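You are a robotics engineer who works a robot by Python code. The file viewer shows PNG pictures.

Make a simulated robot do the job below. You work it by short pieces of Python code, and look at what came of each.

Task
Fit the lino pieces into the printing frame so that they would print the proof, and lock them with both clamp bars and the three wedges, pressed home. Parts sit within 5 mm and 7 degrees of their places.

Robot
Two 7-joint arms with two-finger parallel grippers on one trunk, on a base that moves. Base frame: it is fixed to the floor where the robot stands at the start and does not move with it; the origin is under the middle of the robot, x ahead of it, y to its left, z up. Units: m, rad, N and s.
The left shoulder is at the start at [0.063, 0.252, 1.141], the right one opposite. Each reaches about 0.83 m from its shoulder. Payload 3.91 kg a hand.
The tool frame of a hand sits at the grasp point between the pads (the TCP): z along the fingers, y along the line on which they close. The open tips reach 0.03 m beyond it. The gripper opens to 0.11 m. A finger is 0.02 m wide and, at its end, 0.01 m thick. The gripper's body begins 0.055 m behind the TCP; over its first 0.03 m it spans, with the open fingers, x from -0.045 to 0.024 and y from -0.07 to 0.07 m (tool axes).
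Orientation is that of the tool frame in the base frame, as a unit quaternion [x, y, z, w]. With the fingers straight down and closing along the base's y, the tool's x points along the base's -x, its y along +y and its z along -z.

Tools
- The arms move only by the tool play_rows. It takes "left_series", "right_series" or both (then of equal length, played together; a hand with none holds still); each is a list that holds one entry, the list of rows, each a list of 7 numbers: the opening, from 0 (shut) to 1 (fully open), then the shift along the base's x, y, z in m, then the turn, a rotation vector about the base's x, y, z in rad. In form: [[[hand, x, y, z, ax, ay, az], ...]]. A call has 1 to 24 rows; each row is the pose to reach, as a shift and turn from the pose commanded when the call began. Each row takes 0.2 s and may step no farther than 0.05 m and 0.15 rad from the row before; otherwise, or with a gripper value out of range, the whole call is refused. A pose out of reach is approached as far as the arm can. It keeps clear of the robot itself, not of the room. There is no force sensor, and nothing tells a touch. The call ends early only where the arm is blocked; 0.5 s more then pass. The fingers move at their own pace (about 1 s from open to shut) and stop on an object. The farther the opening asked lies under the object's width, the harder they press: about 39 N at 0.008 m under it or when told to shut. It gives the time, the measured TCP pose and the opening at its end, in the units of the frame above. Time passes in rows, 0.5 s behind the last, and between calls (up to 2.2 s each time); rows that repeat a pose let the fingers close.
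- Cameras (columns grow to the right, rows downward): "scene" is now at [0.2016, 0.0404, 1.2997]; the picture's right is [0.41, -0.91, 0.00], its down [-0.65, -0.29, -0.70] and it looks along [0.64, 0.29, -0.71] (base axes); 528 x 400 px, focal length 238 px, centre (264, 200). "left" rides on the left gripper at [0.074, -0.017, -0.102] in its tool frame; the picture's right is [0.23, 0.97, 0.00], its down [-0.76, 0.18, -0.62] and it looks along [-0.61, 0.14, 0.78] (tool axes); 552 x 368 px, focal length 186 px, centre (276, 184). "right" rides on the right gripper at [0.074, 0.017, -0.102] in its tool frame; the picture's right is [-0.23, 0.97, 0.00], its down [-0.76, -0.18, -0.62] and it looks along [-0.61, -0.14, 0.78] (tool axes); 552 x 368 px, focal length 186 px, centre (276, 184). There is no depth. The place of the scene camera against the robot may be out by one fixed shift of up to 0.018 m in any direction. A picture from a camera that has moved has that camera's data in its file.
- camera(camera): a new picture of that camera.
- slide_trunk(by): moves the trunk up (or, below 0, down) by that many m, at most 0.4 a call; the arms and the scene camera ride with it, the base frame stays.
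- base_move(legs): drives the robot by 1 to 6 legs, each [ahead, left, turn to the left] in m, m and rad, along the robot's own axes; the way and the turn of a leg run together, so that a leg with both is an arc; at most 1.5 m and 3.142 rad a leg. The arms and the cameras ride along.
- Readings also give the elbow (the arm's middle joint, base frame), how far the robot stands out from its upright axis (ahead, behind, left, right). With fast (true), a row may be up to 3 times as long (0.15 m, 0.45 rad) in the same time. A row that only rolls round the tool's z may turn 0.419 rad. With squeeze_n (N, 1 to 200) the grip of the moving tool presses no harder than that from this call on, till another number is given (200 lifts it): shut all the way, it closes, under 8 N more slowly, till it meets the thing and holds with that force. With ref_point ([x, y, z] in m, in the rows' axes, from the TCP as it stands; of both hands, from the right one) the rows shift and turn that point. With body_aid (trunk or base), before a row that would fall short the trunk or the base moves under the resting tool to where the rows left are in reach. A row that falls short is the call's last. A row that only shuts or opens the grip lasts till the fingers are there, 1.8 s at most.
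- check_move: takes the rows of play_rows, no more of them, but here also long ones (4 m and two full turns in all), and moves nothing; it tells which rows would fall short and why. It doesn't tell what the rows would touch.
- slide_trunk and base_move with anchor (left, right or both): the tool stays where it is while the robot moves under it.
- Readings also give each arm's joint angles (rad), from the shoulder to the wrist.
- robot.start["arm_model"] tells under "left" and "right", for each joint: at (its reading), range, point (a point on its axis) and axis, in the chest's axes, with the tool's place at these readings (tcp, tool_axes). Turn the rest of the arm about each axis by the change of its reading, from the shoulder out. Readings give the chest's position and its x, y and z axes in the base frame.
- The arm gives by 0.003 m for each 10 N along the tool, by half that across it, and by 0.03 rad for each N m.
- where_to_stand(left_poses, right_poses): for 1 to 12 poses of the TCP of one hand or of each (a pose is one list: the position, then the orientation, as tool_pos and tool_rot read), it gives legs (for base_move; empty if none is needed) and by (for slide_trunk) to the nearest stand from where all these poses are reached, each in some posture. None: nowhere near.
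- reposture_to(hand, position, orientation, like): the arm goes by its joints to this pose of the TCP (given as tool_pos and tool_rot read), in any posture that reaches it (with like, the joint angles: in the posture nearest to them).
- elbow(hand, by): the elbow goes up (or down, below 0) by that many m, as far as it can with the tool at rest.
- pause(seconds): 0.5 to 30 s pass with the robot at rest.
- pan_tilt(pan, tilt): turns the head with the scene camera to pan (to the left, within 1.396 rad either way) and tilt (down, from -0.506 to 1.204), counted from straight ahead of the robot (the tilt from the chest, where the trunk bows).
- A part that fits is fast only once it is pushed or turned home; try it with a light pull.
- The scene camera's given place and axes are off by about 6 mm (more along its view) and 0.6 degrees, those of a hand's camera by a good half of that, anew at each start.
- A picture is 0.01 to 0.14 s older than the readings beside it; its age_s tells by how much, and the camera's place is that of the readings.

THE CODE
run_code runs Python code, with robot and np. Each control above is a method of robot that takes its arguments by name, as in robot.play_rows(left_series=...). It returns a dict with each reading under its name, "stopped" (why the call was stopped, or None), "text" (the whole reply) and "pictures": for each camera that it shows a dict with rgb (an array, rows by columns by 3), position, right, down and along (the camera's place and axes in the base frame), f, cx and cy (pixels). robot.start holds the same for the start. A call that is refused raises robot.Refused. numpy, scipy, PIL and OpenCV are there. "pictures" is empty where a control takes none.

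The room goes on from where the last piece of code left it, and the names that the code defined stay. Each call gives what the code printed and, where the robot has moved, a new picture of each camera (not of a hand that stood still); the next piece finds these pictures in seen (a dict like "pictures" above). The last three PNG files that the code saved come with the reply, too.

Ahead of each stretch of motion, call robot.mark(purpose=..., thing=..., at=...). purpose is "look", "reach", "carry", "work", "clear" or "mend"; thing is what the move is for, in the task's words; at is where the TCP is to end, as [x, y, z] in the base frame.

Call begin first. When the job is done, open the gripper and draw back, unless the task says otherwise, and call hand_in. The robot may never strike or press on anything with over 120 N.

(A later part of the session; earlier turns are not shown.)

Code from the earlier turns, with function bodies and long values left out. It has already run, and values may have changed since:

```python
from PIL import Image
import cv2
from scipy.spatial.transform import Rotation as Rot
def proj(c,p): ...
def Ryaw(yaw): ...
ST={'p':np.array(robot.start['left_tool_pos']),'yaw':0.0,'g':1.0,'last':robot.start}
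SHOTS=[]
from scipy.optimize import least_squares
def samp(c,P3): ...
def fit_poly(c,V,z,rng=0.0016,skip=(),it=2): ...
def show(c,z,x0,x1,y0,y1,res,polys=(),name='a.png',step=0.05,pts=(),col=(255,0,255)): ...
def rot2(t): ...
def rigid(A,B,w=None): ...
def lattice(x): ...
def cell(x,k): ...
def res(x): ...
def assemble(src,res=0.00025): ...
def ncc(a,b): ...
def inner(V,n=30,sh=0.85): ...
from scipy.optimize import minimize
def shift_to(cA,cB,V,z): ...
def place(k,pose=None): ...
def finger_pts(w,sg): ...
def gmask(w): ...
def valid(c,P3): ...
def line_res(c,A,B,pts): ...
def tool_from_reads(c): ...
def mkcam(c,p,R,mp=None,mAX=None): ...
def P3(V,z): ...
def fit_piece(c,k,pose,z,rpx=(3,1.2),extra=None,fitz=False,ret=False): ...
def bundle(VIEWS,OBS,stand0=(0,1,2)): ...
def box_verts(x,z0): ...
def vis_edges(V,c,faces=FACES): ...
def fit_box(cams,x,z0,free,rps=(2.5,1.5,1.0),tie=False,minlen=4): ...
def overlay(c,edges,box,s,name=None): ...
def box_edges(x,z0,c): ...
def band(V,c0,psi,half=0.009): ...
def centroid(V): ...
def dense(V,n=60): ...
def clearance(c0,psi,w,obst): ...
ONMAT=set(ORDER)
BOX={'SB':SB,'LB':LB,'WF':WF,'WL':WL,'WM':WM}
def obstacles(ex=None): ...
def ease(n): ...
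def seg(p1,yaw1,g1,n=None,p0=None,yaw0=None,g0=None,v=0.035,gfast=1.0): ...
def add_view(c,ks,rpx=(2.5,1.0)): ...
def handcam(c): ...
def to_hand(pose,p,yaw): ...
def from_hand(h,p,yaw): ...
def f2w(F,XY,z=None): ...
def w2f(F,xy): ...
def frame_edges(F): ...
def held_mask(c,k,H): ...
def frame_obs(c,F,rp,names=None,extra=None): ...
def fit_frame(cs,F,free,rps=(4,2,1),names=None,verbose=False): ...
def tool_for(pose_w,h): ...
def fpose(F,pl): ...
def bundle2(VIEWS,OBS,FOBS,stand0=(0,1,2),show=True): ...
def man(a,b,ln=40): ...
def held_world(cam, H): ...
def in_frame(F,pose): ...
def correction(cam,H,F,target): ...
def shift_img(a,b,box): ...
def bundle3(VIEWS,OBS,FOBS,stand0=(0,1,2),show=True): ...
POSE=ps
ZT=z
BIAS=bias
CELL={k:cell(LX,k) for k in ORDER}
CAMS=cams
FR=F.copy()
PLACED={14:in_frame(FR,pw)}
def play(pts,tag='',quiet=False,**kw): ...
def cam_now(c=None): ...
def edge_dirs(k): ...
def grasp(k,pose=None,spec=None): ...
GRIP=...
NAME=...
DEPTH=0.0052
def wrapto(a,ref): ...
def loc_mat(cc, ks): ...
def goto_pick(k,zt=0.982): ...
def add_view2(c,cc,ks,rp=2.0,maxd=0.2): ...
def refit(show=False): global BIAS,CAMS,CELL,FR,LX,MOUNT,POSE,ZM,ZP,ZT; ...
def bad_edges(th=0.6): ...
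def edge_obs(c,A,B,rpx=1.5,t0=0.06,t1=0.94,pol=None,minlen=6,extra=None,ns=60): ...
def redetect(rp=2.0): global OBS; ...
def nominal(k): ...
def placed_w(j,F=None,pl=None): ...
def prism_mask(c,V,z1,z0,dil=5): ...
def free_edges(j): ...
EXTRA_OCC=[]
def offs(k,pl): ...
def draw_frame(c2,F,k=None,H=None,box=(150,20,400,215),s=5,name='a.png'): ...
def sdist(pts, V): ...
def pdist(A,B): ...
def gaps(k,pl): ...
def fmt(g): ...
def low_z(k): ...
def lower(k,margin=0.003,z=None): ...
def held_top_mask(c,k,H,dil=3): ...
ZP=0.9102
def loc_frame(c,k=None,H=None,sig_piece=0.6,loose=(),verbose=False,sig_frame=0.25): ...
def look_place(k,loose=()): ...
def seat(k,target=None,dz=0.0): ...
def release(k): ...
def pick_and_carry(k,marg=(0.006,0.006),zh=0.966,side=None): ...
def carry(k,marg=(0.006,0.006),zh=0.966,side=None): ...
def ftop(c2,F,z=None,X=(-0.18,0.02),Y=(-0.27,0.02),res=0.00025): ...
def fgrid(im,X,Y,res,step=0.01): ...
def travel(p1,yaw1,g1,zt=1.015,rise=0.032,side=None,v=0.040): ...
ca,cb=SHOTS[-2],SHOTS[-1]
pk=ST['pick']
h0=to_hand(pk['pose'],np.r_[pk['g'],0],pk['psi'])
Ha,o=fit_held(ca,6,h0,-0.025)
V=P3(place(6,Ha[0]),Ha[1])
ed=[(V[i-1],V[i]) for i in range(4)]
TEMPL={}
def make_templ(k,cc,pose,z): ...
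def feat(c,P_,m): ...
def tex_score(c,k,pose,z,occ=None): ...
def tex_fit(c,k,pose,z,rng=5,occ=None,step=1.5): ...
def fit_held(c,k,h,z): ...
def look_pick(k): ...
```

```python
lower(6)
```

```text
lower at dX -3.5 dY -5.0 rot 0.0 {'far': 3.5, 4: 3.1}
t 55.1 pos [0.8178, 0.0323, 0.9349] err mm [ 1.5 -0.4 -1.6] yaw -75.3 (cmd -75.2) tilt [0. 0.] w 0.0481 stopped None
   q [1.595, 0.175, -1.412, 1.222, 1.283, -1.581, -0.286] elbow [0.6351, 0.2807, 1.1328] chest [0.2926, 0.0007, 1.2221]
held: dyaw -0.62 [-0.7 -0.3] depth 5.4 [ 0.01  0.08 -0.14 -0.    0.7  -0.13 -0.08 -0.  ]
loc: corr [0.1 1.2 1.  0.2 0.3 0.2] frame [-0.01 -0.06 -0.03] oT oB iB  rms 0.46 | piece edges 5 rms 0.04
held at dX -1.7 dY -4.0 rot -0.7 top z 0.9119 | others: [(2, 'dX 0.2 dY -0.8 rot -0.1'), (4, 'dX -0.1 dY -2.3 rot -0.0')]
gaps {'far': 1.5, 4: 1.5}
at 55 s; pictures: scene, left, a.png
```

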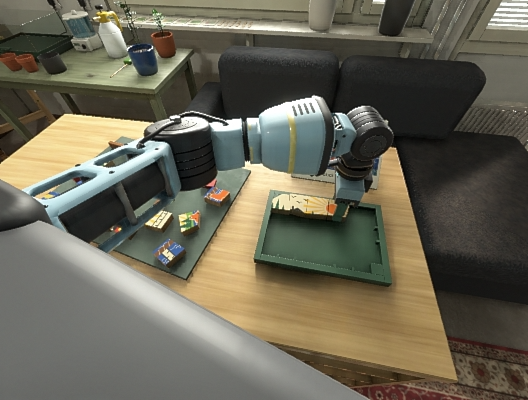

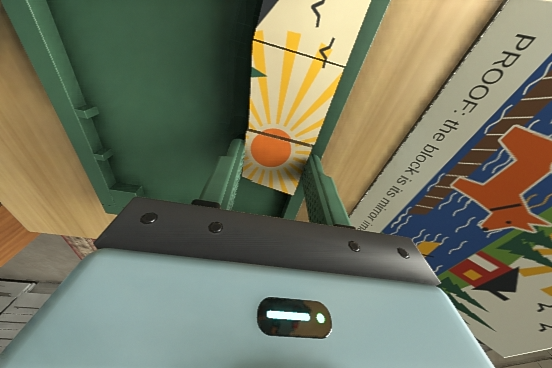

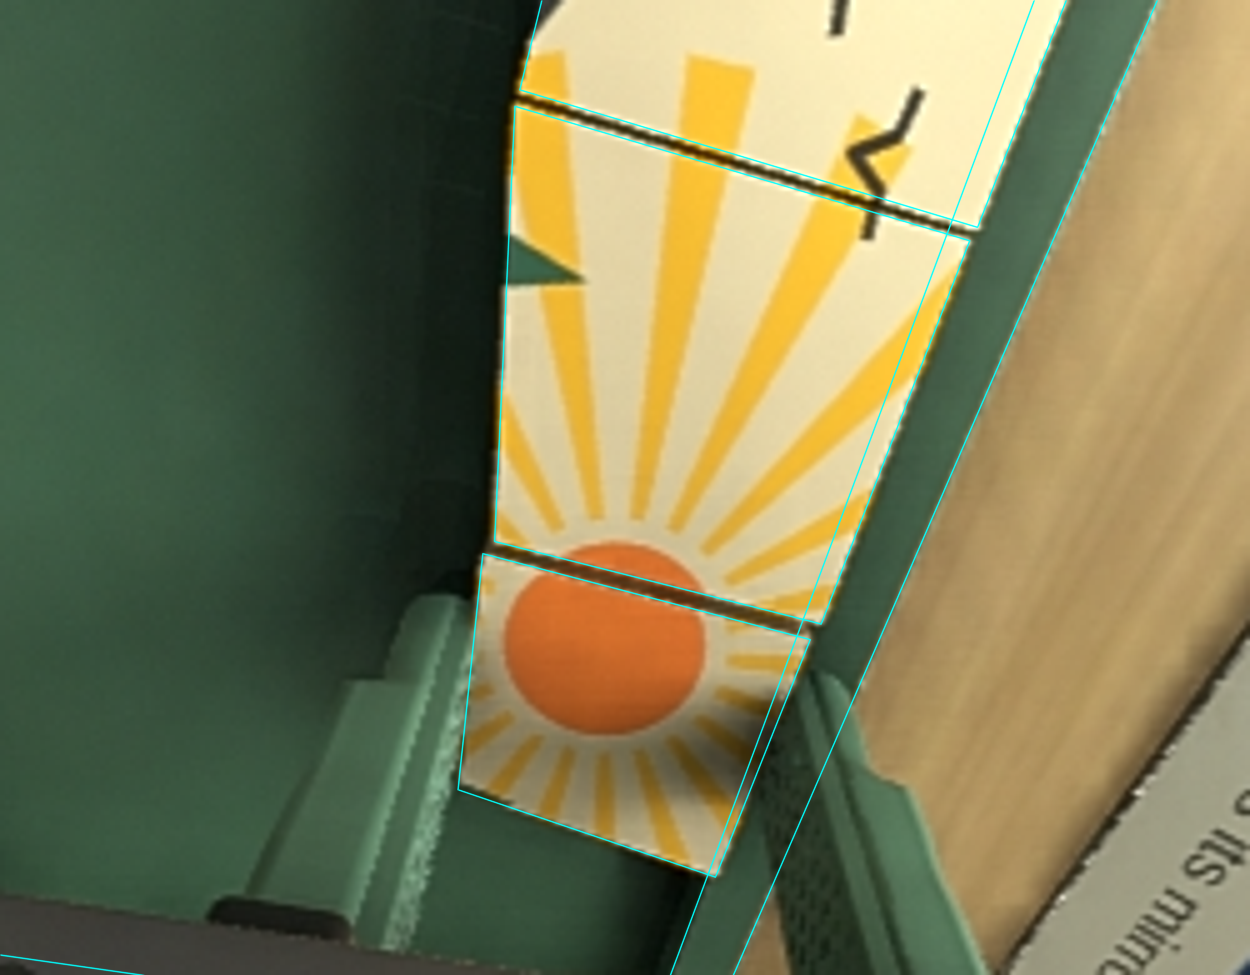

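```python
def tex_fit4(c,k,pose,z,occ=None):
    m=centroid(CELL[k]); c0=rot2(pose[0])@m+pose[1]; dr=(np.r_[c0,z]-c['position']); dr=dr/abs(dr[2])
    def mk(d): t=pose[0]+d[2]*0.03; return (t,c0+d[:2]*1e-3-dr[:2]*d[3]*2e-3-rot2(t)@m),z+d[3]*2e-3
    f=lambda d:-tex_score(c,k,*mk(d),occ)
    s=minimize(f,np.zeros(4),method='Nelder-Mead',options=dict(xatol=0.01,fatol=1e-5,initial_simplex=np.vstack([np.zeros(4),np.eye(4)*0.5])))
    return (*mk(s.x),-s.fun)
def fit_held(c,k,h,z):
    hc=handcam(c); hc['mask']=cv2.erode(gmask(c['w']-0.001),np.ones((5,5),np.uint8))
    h1,q=tex_fit(hc,k,h,z,rng=6); h2,z2,q2=tex_fit4(hc,k,h1,z)
    o=fit_piece(hc,k,h2,z2,rpx=(1.0,),fitz=True,ret=True)
    dd=np.abs(place(k,h2)-place(k,o[0])).max()
    if dd>0.0009 or q2<0.6: print('  NOTE texture vs edges differ: %.1f mm, ncc %.2f, depths %.1f %.1f'%(dd*1000,q2,(z2+.03)*1000,(o[1]+.03)*1000))
    m=centroid(CELL[k]); a=0.7; t=a*h2[0]+(1-a)*o[0][0]; cen=a*(rot2(h2[0])@m+h2[1])+(1-a)*(rot2(o[0][0])@m+o[0][1])
    return ((t,cen-rot2(t)@m),a*z2+(1-a)*o[1]),o
for c in SHOTS[-3:]:
    H,o=fit_held(c,6,*ST['H']); print(c['tag'],np.degrees(H[0][0]),place(6,H[0]).mean(0)*1000,H[1])
look_place(6)
seat(6); release(6)
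```

```text
closed6 89.61569976350233 [4.31272844 0.01657134] -0.02476001509422962
over6 89.75629965966978 [4.46646645 0.05044579] -0.024892381347938648
low6 89.63356059342777 [ 4.25936337 -0.00639425] -0.0246377700145005
held: dyaw 0.16 [0.  0.1] depth 5.4 [ 0.02  0.07 -0.22  0.03  0.53 -0.12 -0.07 -0.02]
loc: corr [0.2 0.9 1.1 0.2 0.3 0.3] frame [-0.01 -0.05 -0.04] oT oB iB  rms 0.45 | piece edges 5 rms 0.06
held at dX -1.6 dY -4.3 rot -0.6 top z 0.9120 | others: [(2, 'dX 0.2 dY -0.9 rot -0.2'), (4, 'dX -0.1 dY -2.6 rot 0.0')]
slide [0.4 2.5] 0.56 gaps there {'far': 0.5, 4: -0.6}
held: dyaw -0.01 [ 0. -0.] depth 5.4 [ 0.01  0.12 -0.28  0.02  0.55 -0.09 -0.04 -0.07]
loc: corr [ 1.   0.8  0.7  0.8 -0.6  0.3] frame [-0.05 -0.05 -0.07] oT oB iB  rms 0.41 | piece edges 4 rms 0.05
held at dX -0.7 dY -3.0 rot -0.0 top z 0.9132 | others: [(2, 'dX 0.3 dY -1.0 rot 0.1'), (4, 'dX 0.0 dY -3.2 rot 0.0')]
gaps {'far': 0.7, 4: -0.2}
loc: corr [ 0.9  0.9  0.6  1.1 -0.7 -0. ] frame [-0.05 -0.05 -0.04] oT oB iT iB  rms 0.39 | piece edges 7 rms 0.07
released [(2, 'dX 0.3 dY -1.2 rot -0.0'), (4, 'dX -0.0 dY -3.2 rot -0.1'), (6, 'dX -0.8 dY -3.3 rot 0.1')] top z 0.9108 [-0.03 -0.3   0.19  0.21 -0.27 -0.04  0.04  0.23] gaps {'far': 0.7, 4: 0.1}
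at 57 s; pictures: scene, left, a.png, b.png
```

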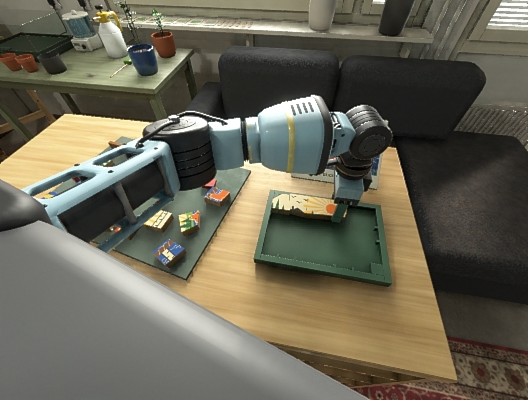

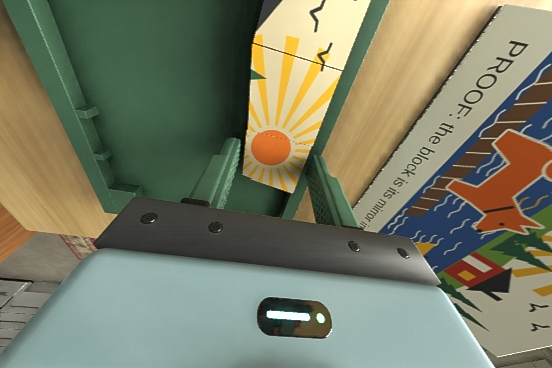

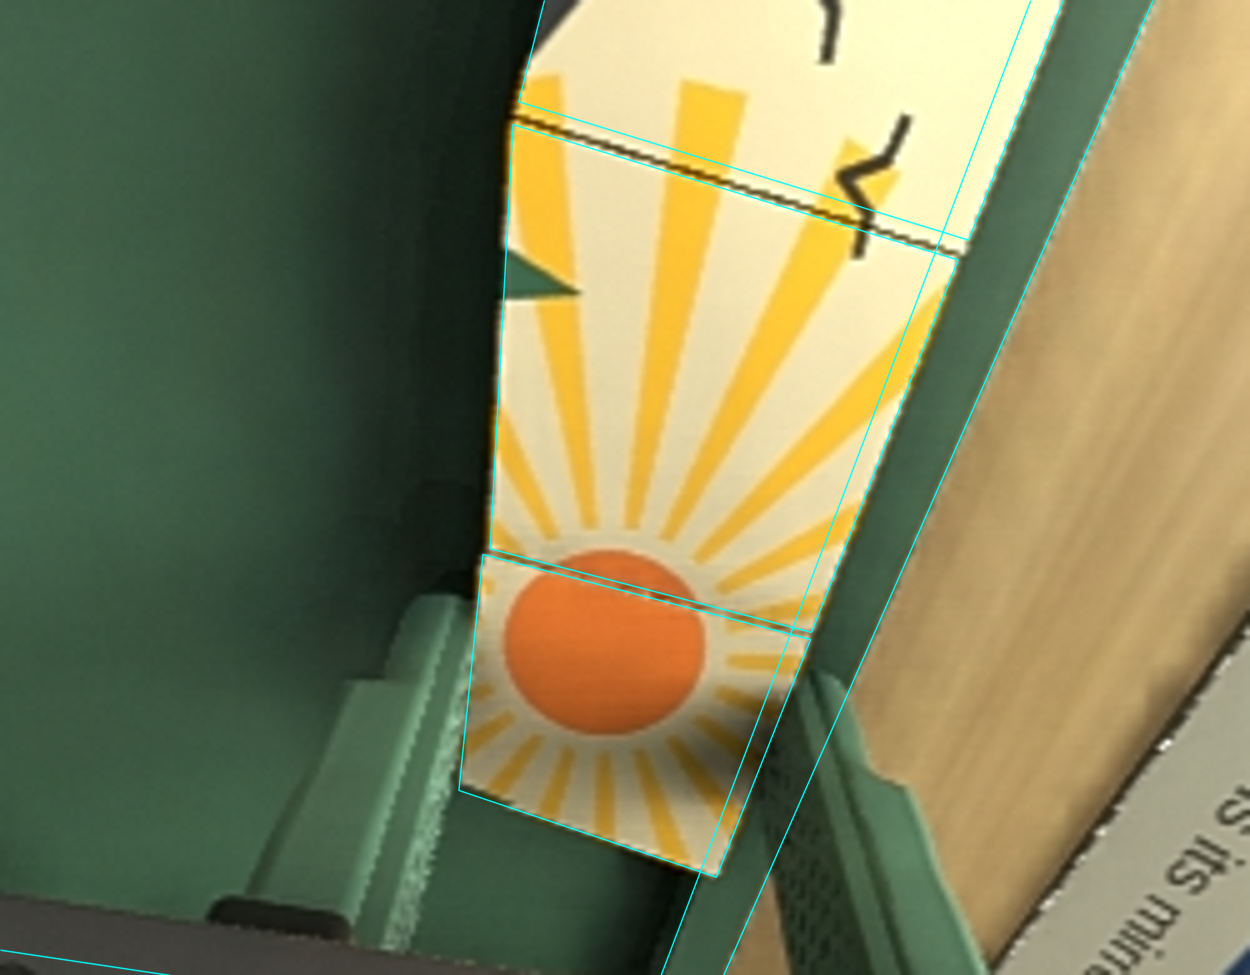

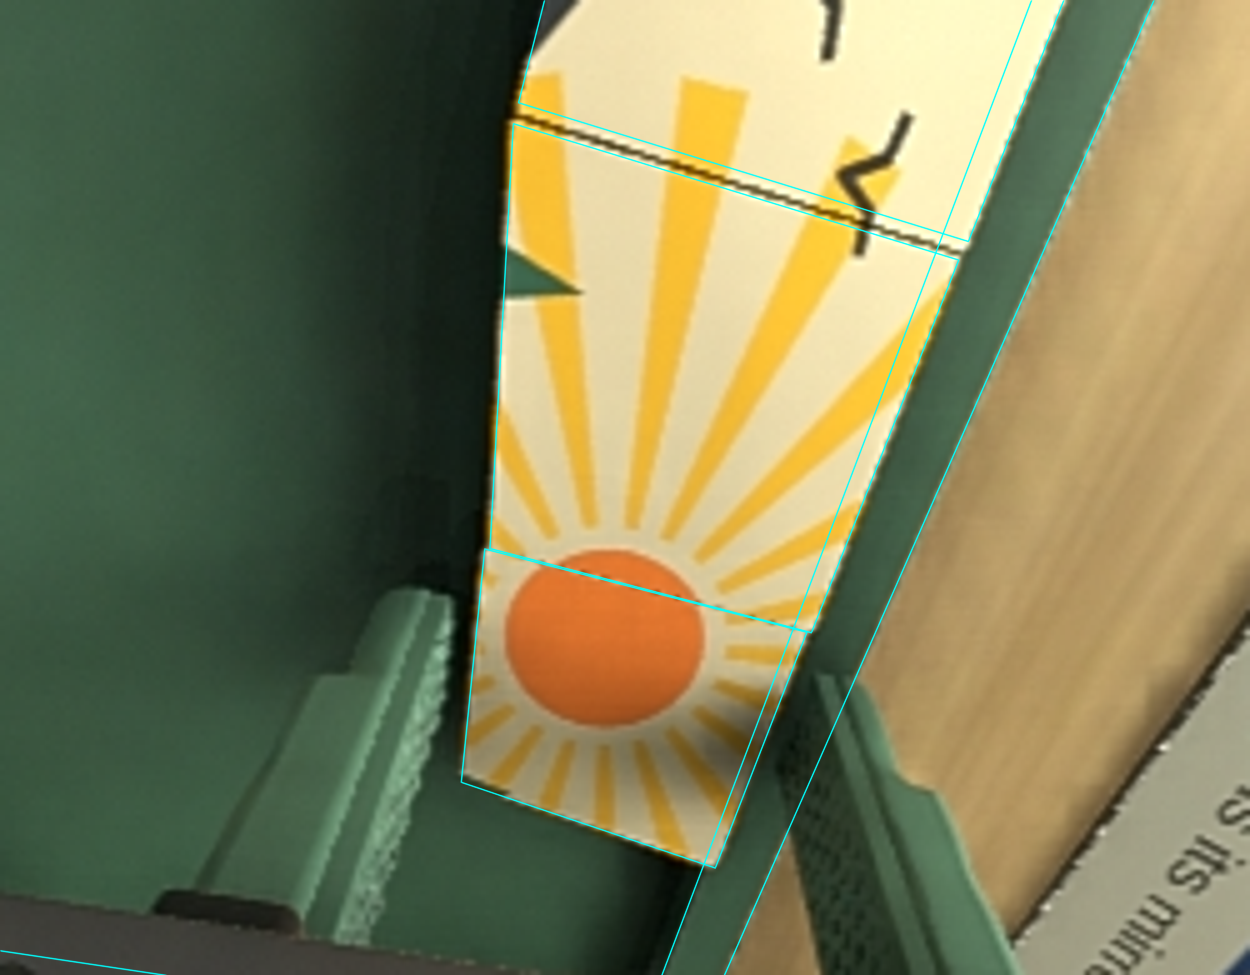

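```python
def loc_frame(c,k=None,H=None,sig_piece=0.3,loose=(),verbose=False,sig_frame=0.2):
    cc=cam_now(c); p0,R0_=cc['TP']+VOFF,cc['TR']; js=list(PLACED)
    hm=np.zeros((368,552),np.uint8); hp=hm.copy()
    if H is not None:
        hh=H[2] if len(H)>2 else 0.02; Vh=place(k,H[0]) if k in CELL else H[3]
        hm=prism_mask(handcam(c),Vh,H[1],H[1]-hh,5); hp=prism_mask(handcam(c),Vh,H[1],min(H[1],max(H[1]-hh,ZP-p0[2])),3)
    x=np.zeros(9+3*len(js)); cen={j:centroid(CELL[j]) for j in js}
    def un(x):
        c2=mkcam(cc,p0+x[:3]*1e-3,Rot.from_rotvec(x[3:6]*1e-3)*R0_); F=FR.copy(); F[:3]+=x[6:9]*[1e-3,1e-3,0.005]
        PL={}
        for i,j in enumerate(js):
            d=x[9+3*i:12+3*i]; t=PLACED[j][0]+d[0]*0.03; m=rot2(PLACED[j][0])@cen[j]+PLACED[j][1]+d[1:]*1e-3
            PL[j]=(t,m-rot2(t)@cen[j])
        return c2,F,PL
    sg=np.concatenate([[0.9]*3,[1.8]*3,[sig_frame]*3]+[[2.5 if j in loose else sig_piece]*3 for j in js]); to=[]
    for it,rp in enumerate((4.0,2.0,1.1)):
        c2,F,PL=un(x); occ=np.zeros((368,552),np.uint8)
        for V,z1,z0 in EXTRA_OCC: occ|=prism_mask(c2,f2w(F,V),z1,z0)
        ex=occ|hm
        for j in js: ex|=prism_mask(c2,placed_w(j,F,PL[j]),ZP,FR[6],5 if it else 9)
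        fo=[(n,o) for n,o in frame_obs(c2,F,rp,['oT','oR','oB','oL','iT','iR','iB','iL'],ex) if not o['edge'] and o['q']>0.45]
        po=[]
        if it==1:
            for j in js:
                T=TEMPL[j]; pw=fpose(F,PL[j]); pts=T['pts'][T['m']][::7]; Pw=P3(pts@rot2(pw[0]).T+pw[1],ZP); uv=proj(c2,Pw)
                ok=valid(c2,Pw)&((occ|hp)[np.clip(uv[:,1].astype(int),0,367),np.clip(uv[:,0].astype(int),0,551)]==0)
                if ok.mean()<0.3: continue
                pf,q=tex_fit(c2,j,pw,ZP,rng=3 if j in loose else 1.5,occ=occ|hp)
                if q<0.55: continue
                m=pts[ok].mean(0); w_,v_=np.linalg.eigh(np.cov(pts[ok].T)); sp=np.array([m+sg_*v_[:,i]*np.sqrt(w_[i]) for i in(0,1) for sg_ in(-1,1)])
                to.append((j,sp,proj(c2,P3(sp@rot2(pf[0]).T+pf[1],ZP)),ok.mean()))
        if it==2:
            for j in js:
                V=P3(placed_w(j,F,PL[j]),ZP)
                for i in free_edges(j):
                    o=edge_obs(c2,V[i],V[(i+1)%len(V)],rp,extra=occ|hp,minlen=10)
                    if o and not o['edge'] and o['q']>0.45: po.append((j,i,o))
        def f(x):
            c2,F,PL=un(x); E=frame_edges(F); Vs={j:P3(placed_w(j,F,PL[j]),ZP) for j in set(j for j,i,o in po)}
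            e=[(line_res(c2,E[n][0],E[n][1],o['p']))*min(1,o['len']/40)**.5*min(1,o['sc']/15)/0.4 for n,o in fo]
            e+=[(line_res(c2,Vs[j][i],Vs[j][(i+1)%len(Vs[j])],o['p'])-BIAS*min(1.3,o['sc']/55))*min(1,o['len']/30)**.5*min(1,o['sc']/25)/0.3 for j,i,o in po]
            for j,sp,uv,fr in to:
                pw=fpose(F,PL[j]); e.append((proj(c2,P3(sp@rot2(pw[0]).T+pw[1],ZP))-uv).ravel()*fr**.5/0.3)
            return np.concatenate(e+[x/sg])
        s=least_squares(f,x,loss='soft_l1',f_scale=1.5); x=s.x
    c2,F,PL=un(x); n=2*len(fo); m=n+2*len(po); rm=lambda a:np.sqrt(np.mean(a**2)) if len(a) else 0
    print('loc: corr',np.round(x[:6],1),'frame',np.round(x[6:9],2),''.join(n_+' ' for n_,o in fo),'rms %.2f'%(rm(s.fun[:n])*0.4),'| edges',len(po),'rms %.2f'%(rm(s.fun[n:m])*0.3),'| tex',[t[0] for t in to],'rms %.2f'%(rm(s.fun[m:m+8*len(to)])*0.3))
    return c2,F,PL,sorted(set([j for j,i,o in po]+[t[0] for t in to]))
VOFF=np.array([0.0003,0.0007,0.0005])
PLACED.pop(6); PLACED[2]=(0.0,np.array([0,-0.001])); PLACED[4]=(0.0,np.array([0,-0.0017])); PLACED[14]=(0.0,np.array([-0.0042,0.0]))
c2,F,PL,sj=loc_frame([c for c in SHOTS if c['tag']=='rel4'][0],loose=[2,4,14]); PLACED.update(PL); print([(j,offs(j,PL[j])) for j in sj])
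PLACED[6]=(0.0,np.array([-0.0007,-0.0018]))
c2,F,PL,sj=loc_frame(SHOTS[-1],loose=[4,6]); PLACED.update(PL); print([(j,offs(j,PL[j])) for j in sj]); draw_frame(c2,F,name='b.png')
def goto_pick(k,extra=0.013):
    g,w,psi,rel=grasp(k); psi=wrapto(psi,np.radians(-45))
    cl=min(a for a,b in clearance(g,psi,w,obstacles(k)))*1e-3; extra=min(extra,cl); print('opening extra',round(extra,4))
    robot.mark(purpose="reach",thing=NAME[k],at=[*map(float,g),float(ZT+0.03-DEPTH)])
    play(travel([*g,0.962],psi,(w+extra)/0.11),'hover%d'%k)
    return look_pick(k)
goto_pick(12)
```

```text
loc: corr [ 0.  -0.2 -0.4  0.5 -0.6 -0.1] frame [-0.    0.01  0.  ] oT oR oL iT iR iL  rms 0.19 | edges 6 rms 0.23 | tex [14, 2, 4] rms 0.09
[(2, 'dX 0.4 dY -0.5 rot -0.4'), (4, 'dX -0.1 dY -1.6 rot -0.1'), (14, 'dX -4.5 dY 0.4 rot -0.3')]
loc: corr [ 0.4  1.8  0.1  0.4 -0.2  0.1] frame [-0.02 -0.05 -0.02] oT oB iB  rms 0.48 | edges 7 rms 0.09 | tex [2, 4, 6] rms 0.08
[(2, 'dX 0.3 dY -0.6 rot -0.2'), (4, 'dX 0.0 dY -1.5 rot -0.2'), (6, 'dX -0.7 dY -1.7 rot 0.1')]
opening extra 0.013
t 60.1 pos [0.6078, 0.4097, 0.9604] err mm [ 1.5  3.  -1.6] yaw -81.2 (cmd -81.4) tilt [ 0.0046 -0.0039] w 0.0597 stopped None
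   q [1.358, 1.515, -1.279, 2.213, 1.417, -1.41, -0.71] elbow [0.3581, 0.5832, 1.1993] chest [0.2925, 0.0007, 1.2224]
view corr [-0.1 -1.3 -0.7 -0.9  2.3  1.7]
piece moved -0.03 [0.02 0.12] [-0.03 -0.21  0.06  0.07 -0.25  0.02  0.06  0.03]
clear [(28.5, 11), (14.1, 'SB')] w 0.0468 corr [-2.2 -1.8]
at 60 s; pictures: scene, left, b.png, a.png
```

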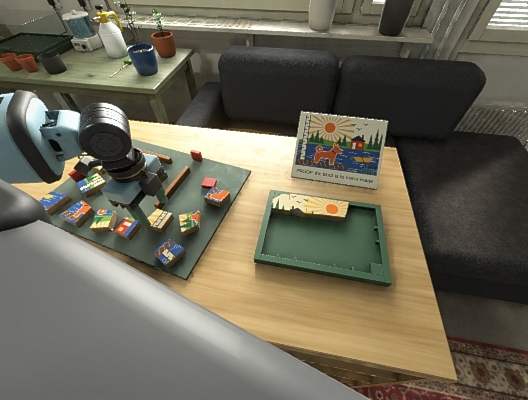

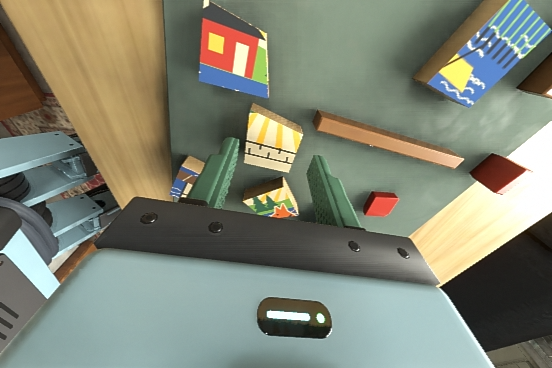

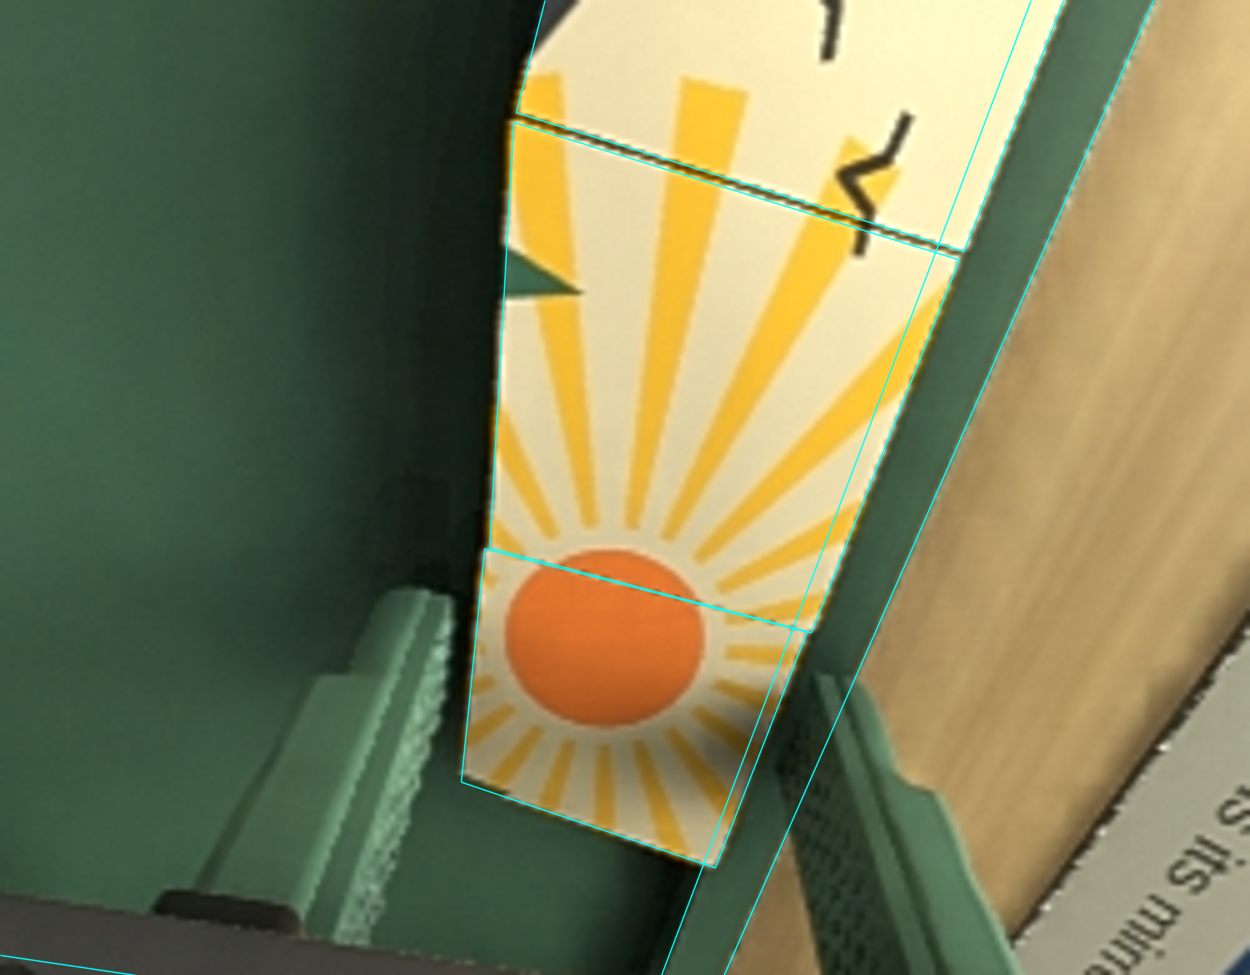

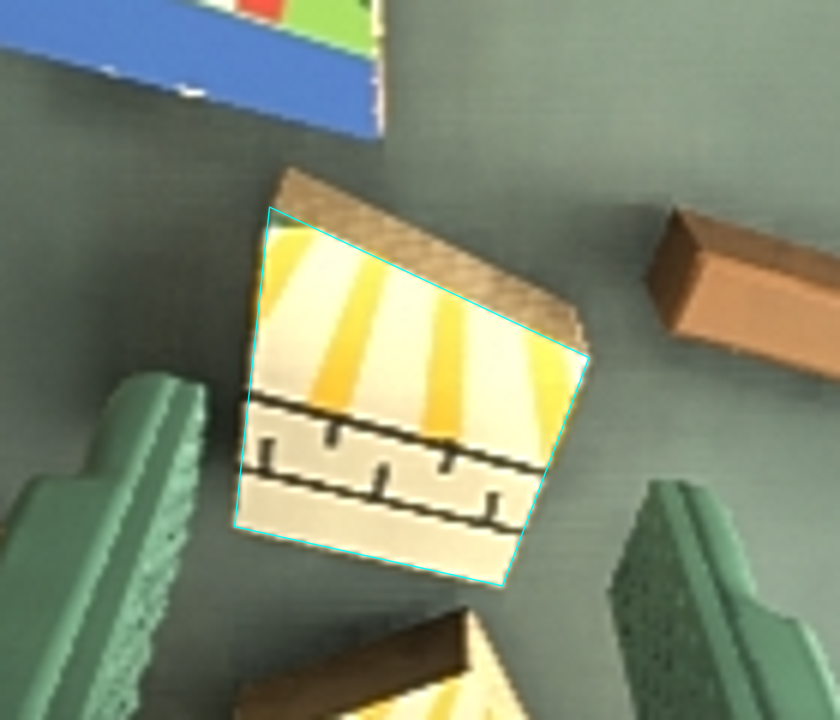

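```python
add_view2(SHOTS[-1],ST['pick']['cc'],ONMAT)
def lower(k,margin=0.004,z=None,maxm=(0.0101,0.0101)):
    t=nominal(k); best=None
    for mx in np.arange(0,maxm[0],0.001):
        for my in np.arange(0,maxm[1],0.001):
            if best is not None and mx*mx+my*my>=best[0]: continue
            if min(gaps(k,(0,t[1]-[mx,my])).values())>=margin: best=(mx*mx+my*my,mx,my)
    pl=(0,t[1]-np.array(best[1:])); print('lower at',offs(k,pl),fmt(gaps(k,pl)))
    xy,yaw=tool_for(fpose(FR,pl),ST['H'][0]); yaw=wrapto(yaw,ST['yaw']); z=(low_z(k) if z is None else z)-VOFF[2]; xy=xy-VOFF[:2]
    zc=ZP+0.02-ST['H'][1]+0.003
    play([[0,*xy,zc,yaw],[0,*xy,zc-0.005,yaw],[0,*xy,z+0.004,yaw],[0,*xy,z,yaw]],'low%d'%k)
    look_place(k); print('gaps',fmt(gaps(k,ST['loc'][2])))
pick_and_carry(12)
```

```text
closed w 0.0456 expected 0.0468 in hand: dyaw -0.83 [ 0.3 -0.1] depth 5.2 [ 0.04 -0.28  0.09  0.05 -0.2   0.05  0.04  0.05]
t 66.3 pos [0.8293, -0.0171, 0.9659] err mm [ 0.5  2.3 -0.1] yaw -72.3 (cmd -72.4) tilt [ 0.0004 -0.0028] w 0.0457 stopped None
   q [1.641, 0.007, -1.374, 1.033, 1.278, -1.618, -0.265] elbow [0.6378, 0.2243, 1.1471] chest [0.2928, 0.0012, 1.2223]
held: dyaw -0.12 [ 0.2 -0. ] depth 5.0 [ 0.01 -0.   -0.08  0.08 -0.21  0.16  0.25 -0.31]
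loc: corr [-0.1  0.4 -0.4  1.2 -0.5 -0.5] frame [ 0.01 -0.02  0.04] oT oR oB iR iB  rms 0.35 | edges 5 rms 0.08 | tex [4, 6] rms 0.06
held at dX -5.3 dY -6.3 rot -0.1 top z 0.9414 | others: [(4, 'dX 0.1 dY -1.4 rot -0.3'), (6, 'dX -0.7 dY -1.6 rot 0.0')]
at 66 s; pictures: scene, left, a.png
```

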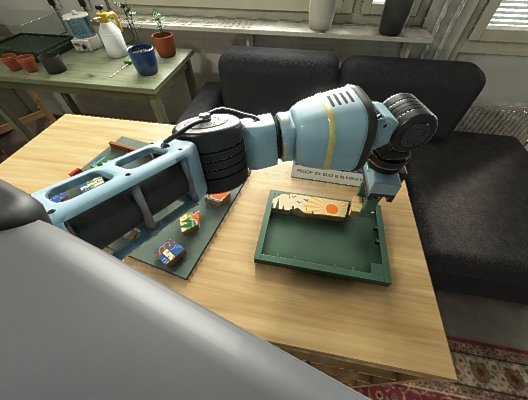

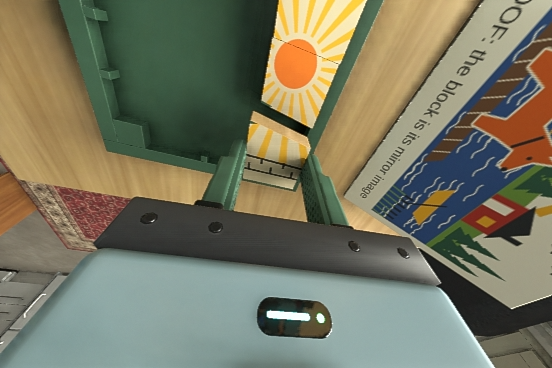

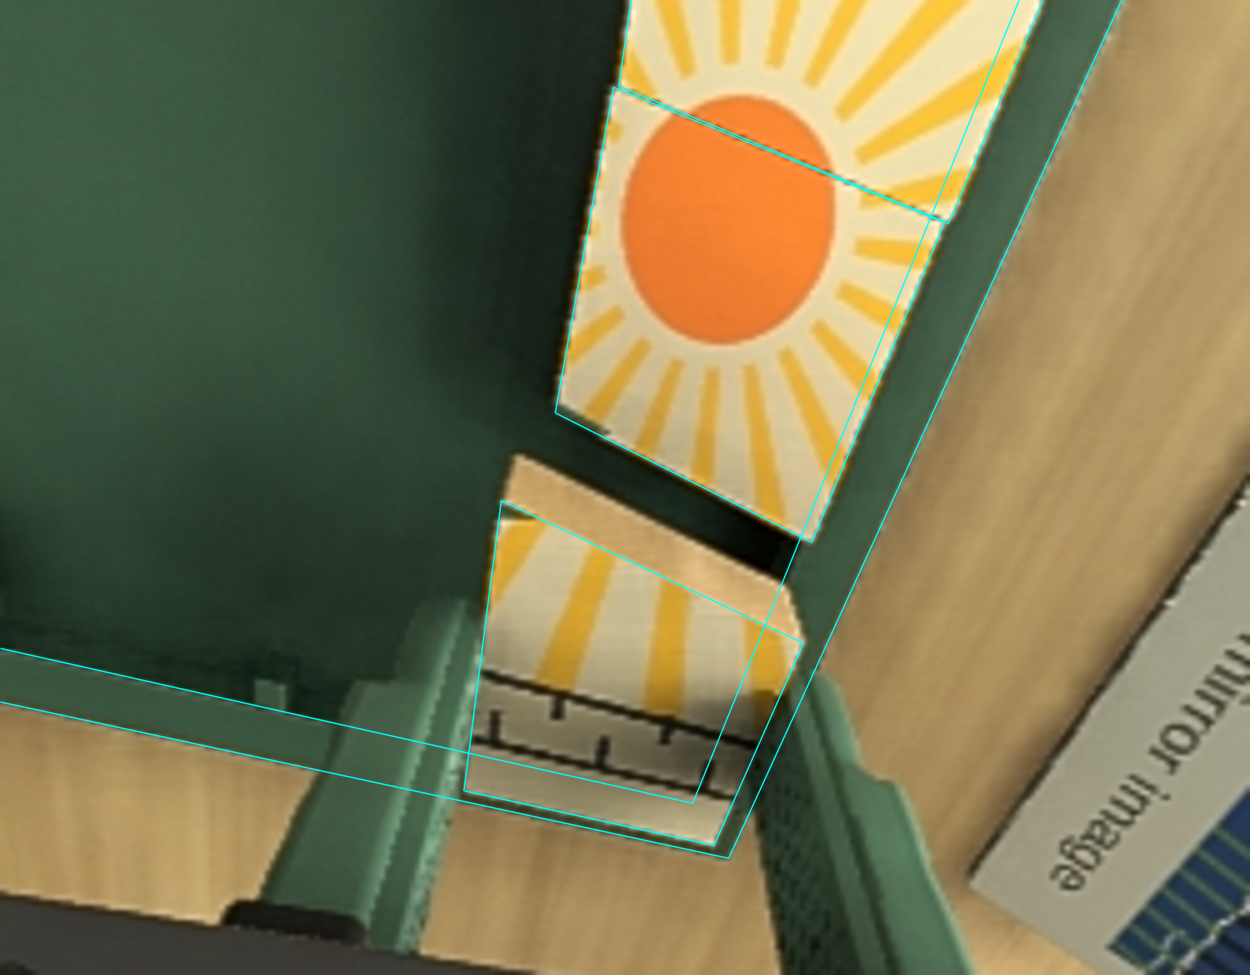

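```python
def put(k,target=None,margin=0.004,dz=None):
    H0=ST['H']; lower(k,margin); H=ST['H']
    if min(gaps(k,ST['loc'][2]).values())<0.0002 or np.abs(place(k,H[0])-place(k,H0[0])).max()>0.001 or abs(H[1]-H0[1])>0.001: raise RuntimeError('check')
    want=low_z(k)+H[1]; dz=float(np.clip(want-ST['loc'][3],-0.0015,0.002))*0.7 if dz is None else dz
    seat(k,target,dz=dz); release(k)
put(12,target=(0.0,np.array([-0.0004,-0.002])))
```

```text
lower at dX -4.5 dY -5.5 rot 0.0 {'far': 4.5, 6: 4.5}
t 67.3 pos [0.8298, -0.0158, 0.935] err mm [ 0.2  0.7 -0.5] yaw -72.4 (cmd -72.3) tilt [ 0.002 -0.004] w 0.0457 stopped None
   q [1.604, 0.002, -1.41, 1.002, 1.269, -1.559, -0.283] elbow [0.6333, 0.2227, 1.1372] chest [0.2927, 0.0012, 1.2226]
held: dyaw 0.04 [-0.1 -0. ] depth 5.2 [-0.01 -0.12  0.07  0.05 -0.31  0.1   0.12 -0.04]
loc: corr [ 0.   0.8  0.2  0.9  0.3 -0.1] frame [-0.   -0.03  0.  ] oT oR oB iR iB  rms 0.37 | edges 5 rms 0.09 | tex [4, 6] rms 0.08
held at dX -4.4 dY -4.6 rot -0.1 top z 0.9110 | others: [(4, 'dX 0.0 dY -1.4 rot -0.3'), (6, 'dX -0.7 dY -1.6 rot 0.1')]
gaps {'far': 4.4, 6: 3.6}
slide [3.2 3.5] 0.11 gaps there {'far': 0.4, 6: 0.3}
held: dyaw 0.04 [-0.2 -0. ] depth 5.3 [-0.14 -0.35  0.34  0.14 -0.32 -0.03  0.08  0.17]
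loc: corr [-0.1  0.5 -0.2  1.4 -0.1 -0.9] frame [ 0.01 -0.02  0.06] oT oR oB iR iB  rms 0.38 | edges 4 rms 0.13 | tex [4, 6] rms 0.07
held at dX -0.5 dY -1.4 rot 0.0 top z 0.9108 | others: [(4, 'dX -0.0 dY -1.4 rot -0.2'), (6, 'dX -0.6 dY -1.4 rot -0.1')]
gaps {'far': 0.4, 6: -0.1}
loc: corr [-0.1  0.5 -0.2  1.2 -0.1 -0.7] frame [ 0.01 -0.02  0.04] oT oR oB iR iB  rms 0.38 | edges 7 rms 0.10 | tex [4, 6, 12] rms 0.04
released [(4, 'dX -0.0 dY -1.4 rot -0.2'), (6, 'dX -0.6 dY -1.3 rot -0.1'), (12, 'dX -0.3 dY -1.4 rot -0.1')] top z 0.9101 [ 0.02  0.02 -0.04 -0.   -0.19  0.18  0.19 -0.3 ] gaps {'far': 0.3, 6: -0.0}
at 69 s; pictures: scene, left, a.png, b.png
```

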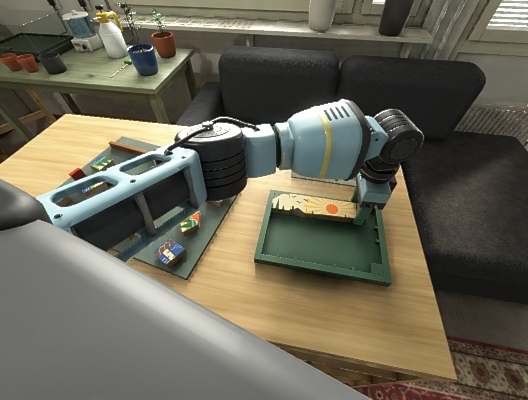

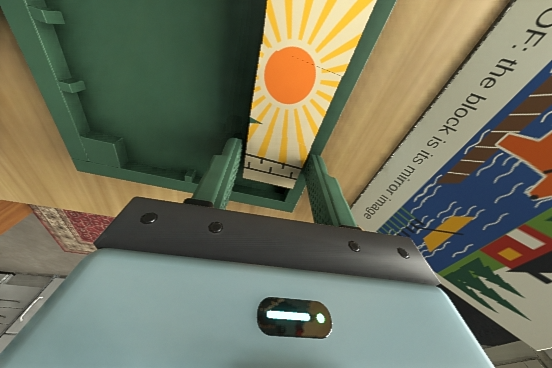

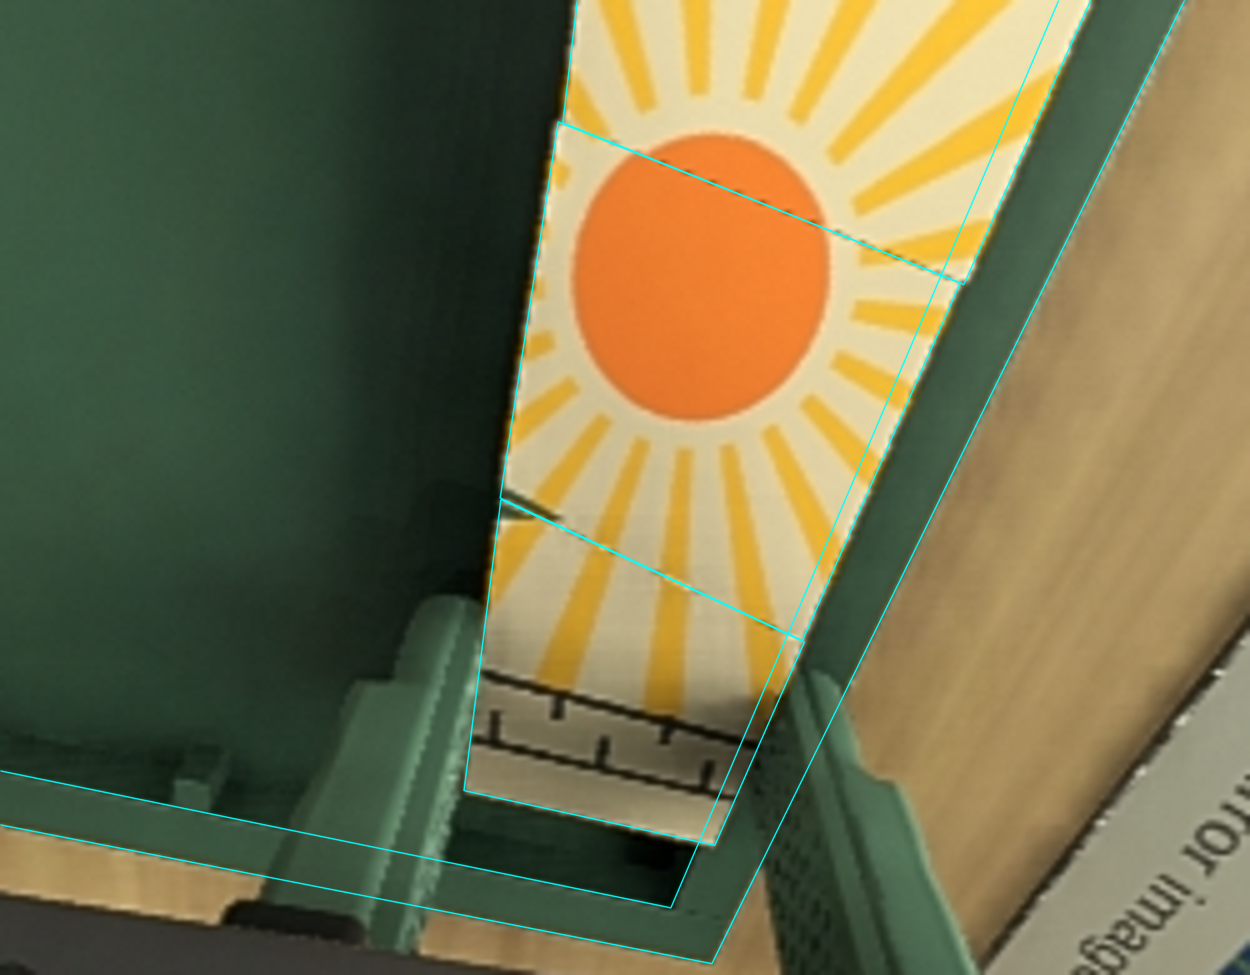

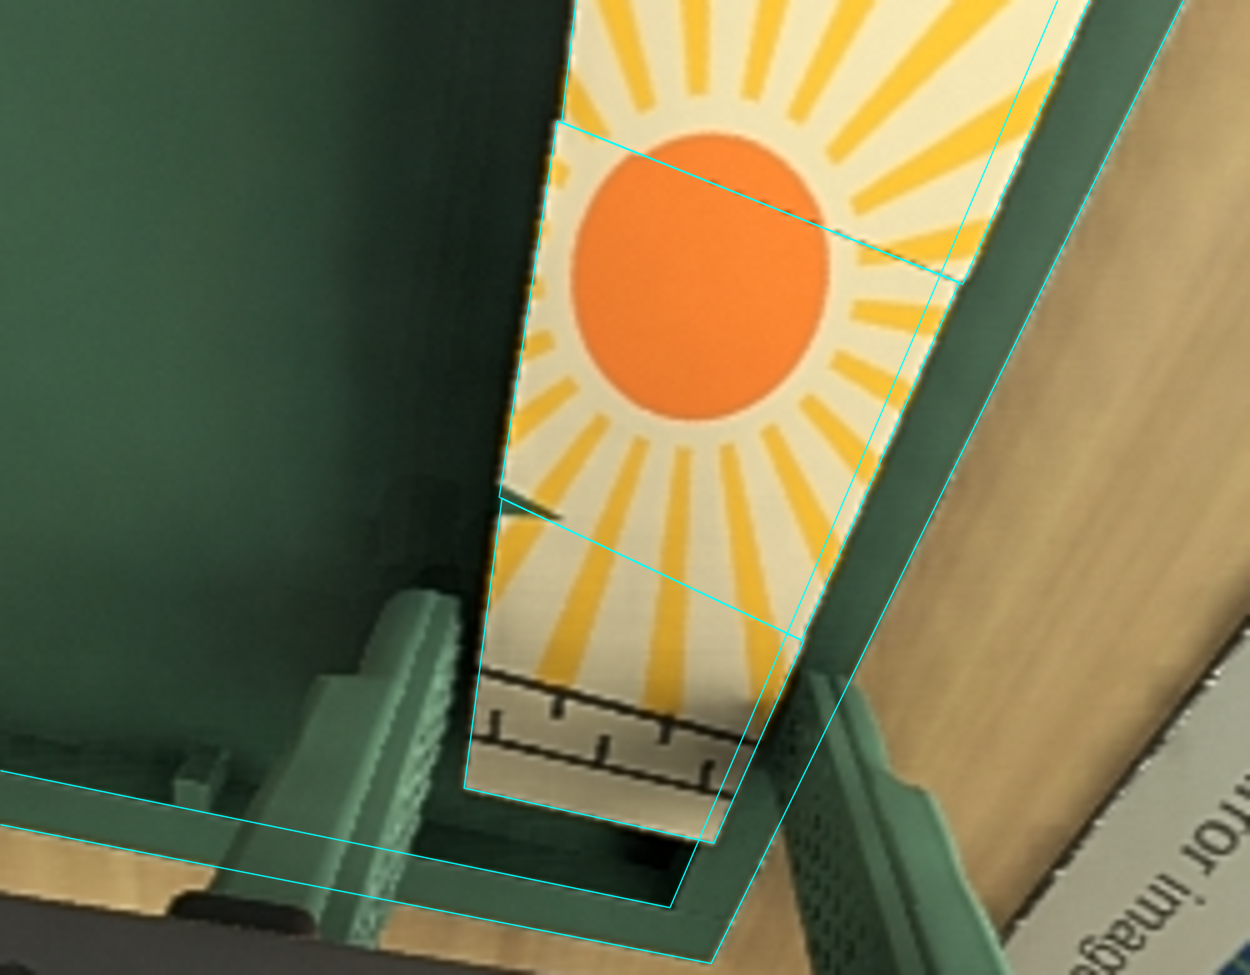

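```python
GAP=0.0004
GRIP[1]=('LR',0,0.002)
def goto_pick(k,extra=0.013,zh=0.962):
    g,w,psi,rel=grasp(k); psi=wrapto(psi,np.radians(-45))
    cl=min(a for a,b in clearance(g,psi,w,obstacles(k)))*1e-3; extra=min(extra,cl); print('opening extra',round(extra,4))
    robot.mark(purpose="reach",thing=NAME[k],at=[*map(float,g),float(ZT+0.03-DEPTH)])
    play(travel([*g,zh],psi,(w+extra)/0.11),'hover%d'%k)
    return look_pick(k)
goto_pick(1,extra=0.011,zh=0.972)
```

```text
opening extra 0.011
t 74.0 pos [0.6858, 0.6951, 0.9716] err mm [-1.4  1.2 -0.4] yaw -89.9 (cmd -89.9) tilt [0.0028 0.    ] w 0.0576 stopped None
   q [1.449, 1.358, -1.211, 1.056, 1.52, -1.487, -1.883] elbow [0.4087, 0.5718, 1.1902] chest [0.2933, 0.0, 1.2229]
view corr [-0.1 -1.1 -0.1 -6.8  0.3  0. ]
piece moved 0.12 [ 0.01 -0.1 ] [ 0.02 -0.26 -0.59  0.   -0.08 -0.04 -0.06 -0.26]
clear [(9.7, 'WL'), (40.0, 'LB')] w 0.0463 corr [ 0.3 -1.1]
at 74 s; pictures: scene, left, a.png
```

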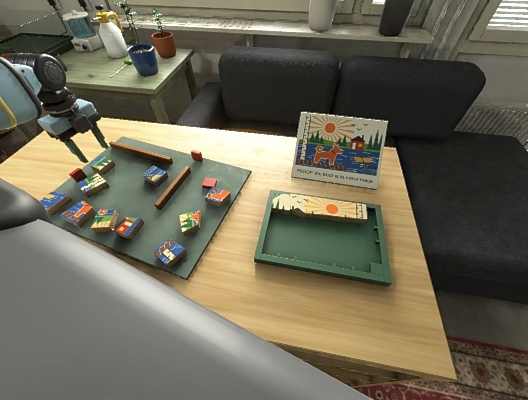

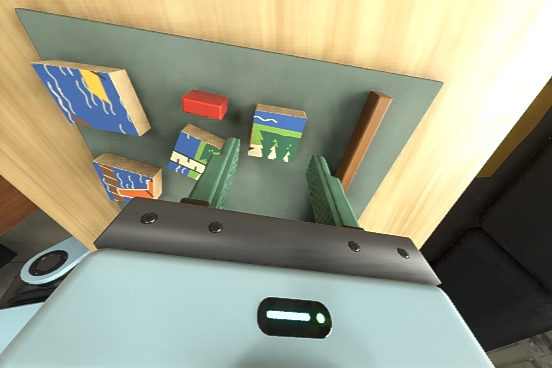

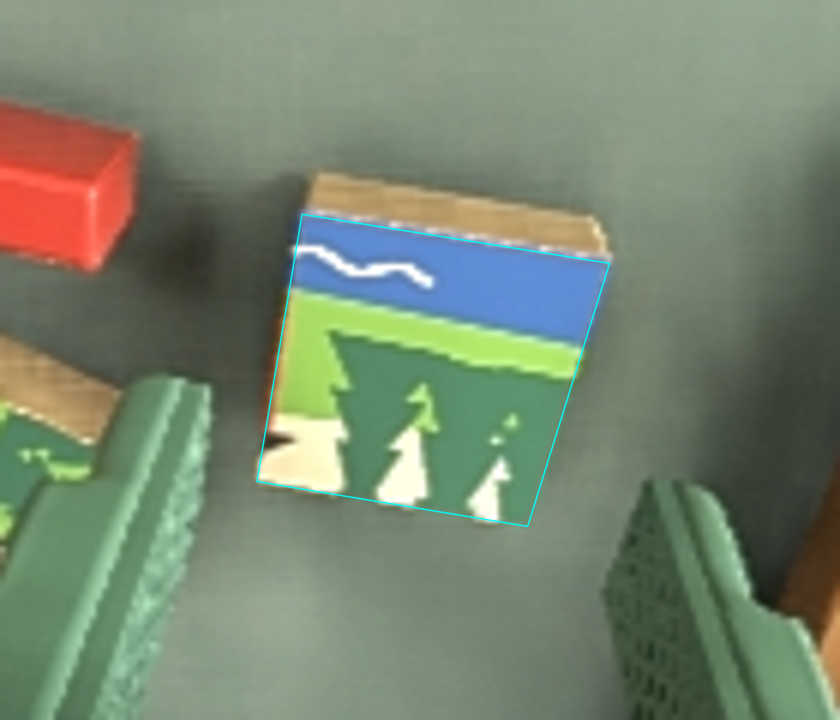

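```python
add_view2(SHOTS[-1],ST['pick']['cc'],ONMAT)
pick_and_carry(1,marg=(0.010,0.005))
```

```text
closed w 0.0456 expected 0.0463 in hand: dyaw -0.01 [ 0.8 -0. ] depth 5.5 [-0.11 -0.03  0.06  0.07 -0.14  0.03  0.21 -0.08]
t 80.4 pos [0.7302, 0.1448, 0.9663] err mm [-1.5  0.6  0.3] yaw 14.1 (cmd 14.0) tilt [ 0.0002 -0.002 ] w 0.0456 stopped None
   q [1.539, 0.606, -1.344, 1.834, 1.325, -1.674, 1.433] elbow [0.5896, 0.4162, 1.1344] chest [0.2937, 0.0, 1.2224]
held: dyaw 0.09 [-0.  0.] depth 5.5 [-0.01  0.17 -0.18 -0.01  0.11 -0.01  0.   -0.15]
loc: corr [-0.3 -1.2 -0.3 -0.  -0.6 -1.1] frame [0.01 0.04 0.05] oT oR oL iR iB iL  rms 0.18 | edges 9 rms 0.11 | tex [14, 4, 6, 12] rms 0.04
held at dX -12.5 dY -5.2 rot 0.2 top z 0.9415 | others: [(2, 'dX 0.2 dY -0.6 rot -0.1'), (4, 'dX 0.1 dY -1.3 rot -0.1'), (6, 'dX -0.5 dY -1.4 rot -0.1'), (12, 'dX -0.1 dY -1.5 rot -0.1'), (14, 'dX -4.6 dY 0.2 rot -0.3')]
at 80 s; pictures: scene, left, a.png
```

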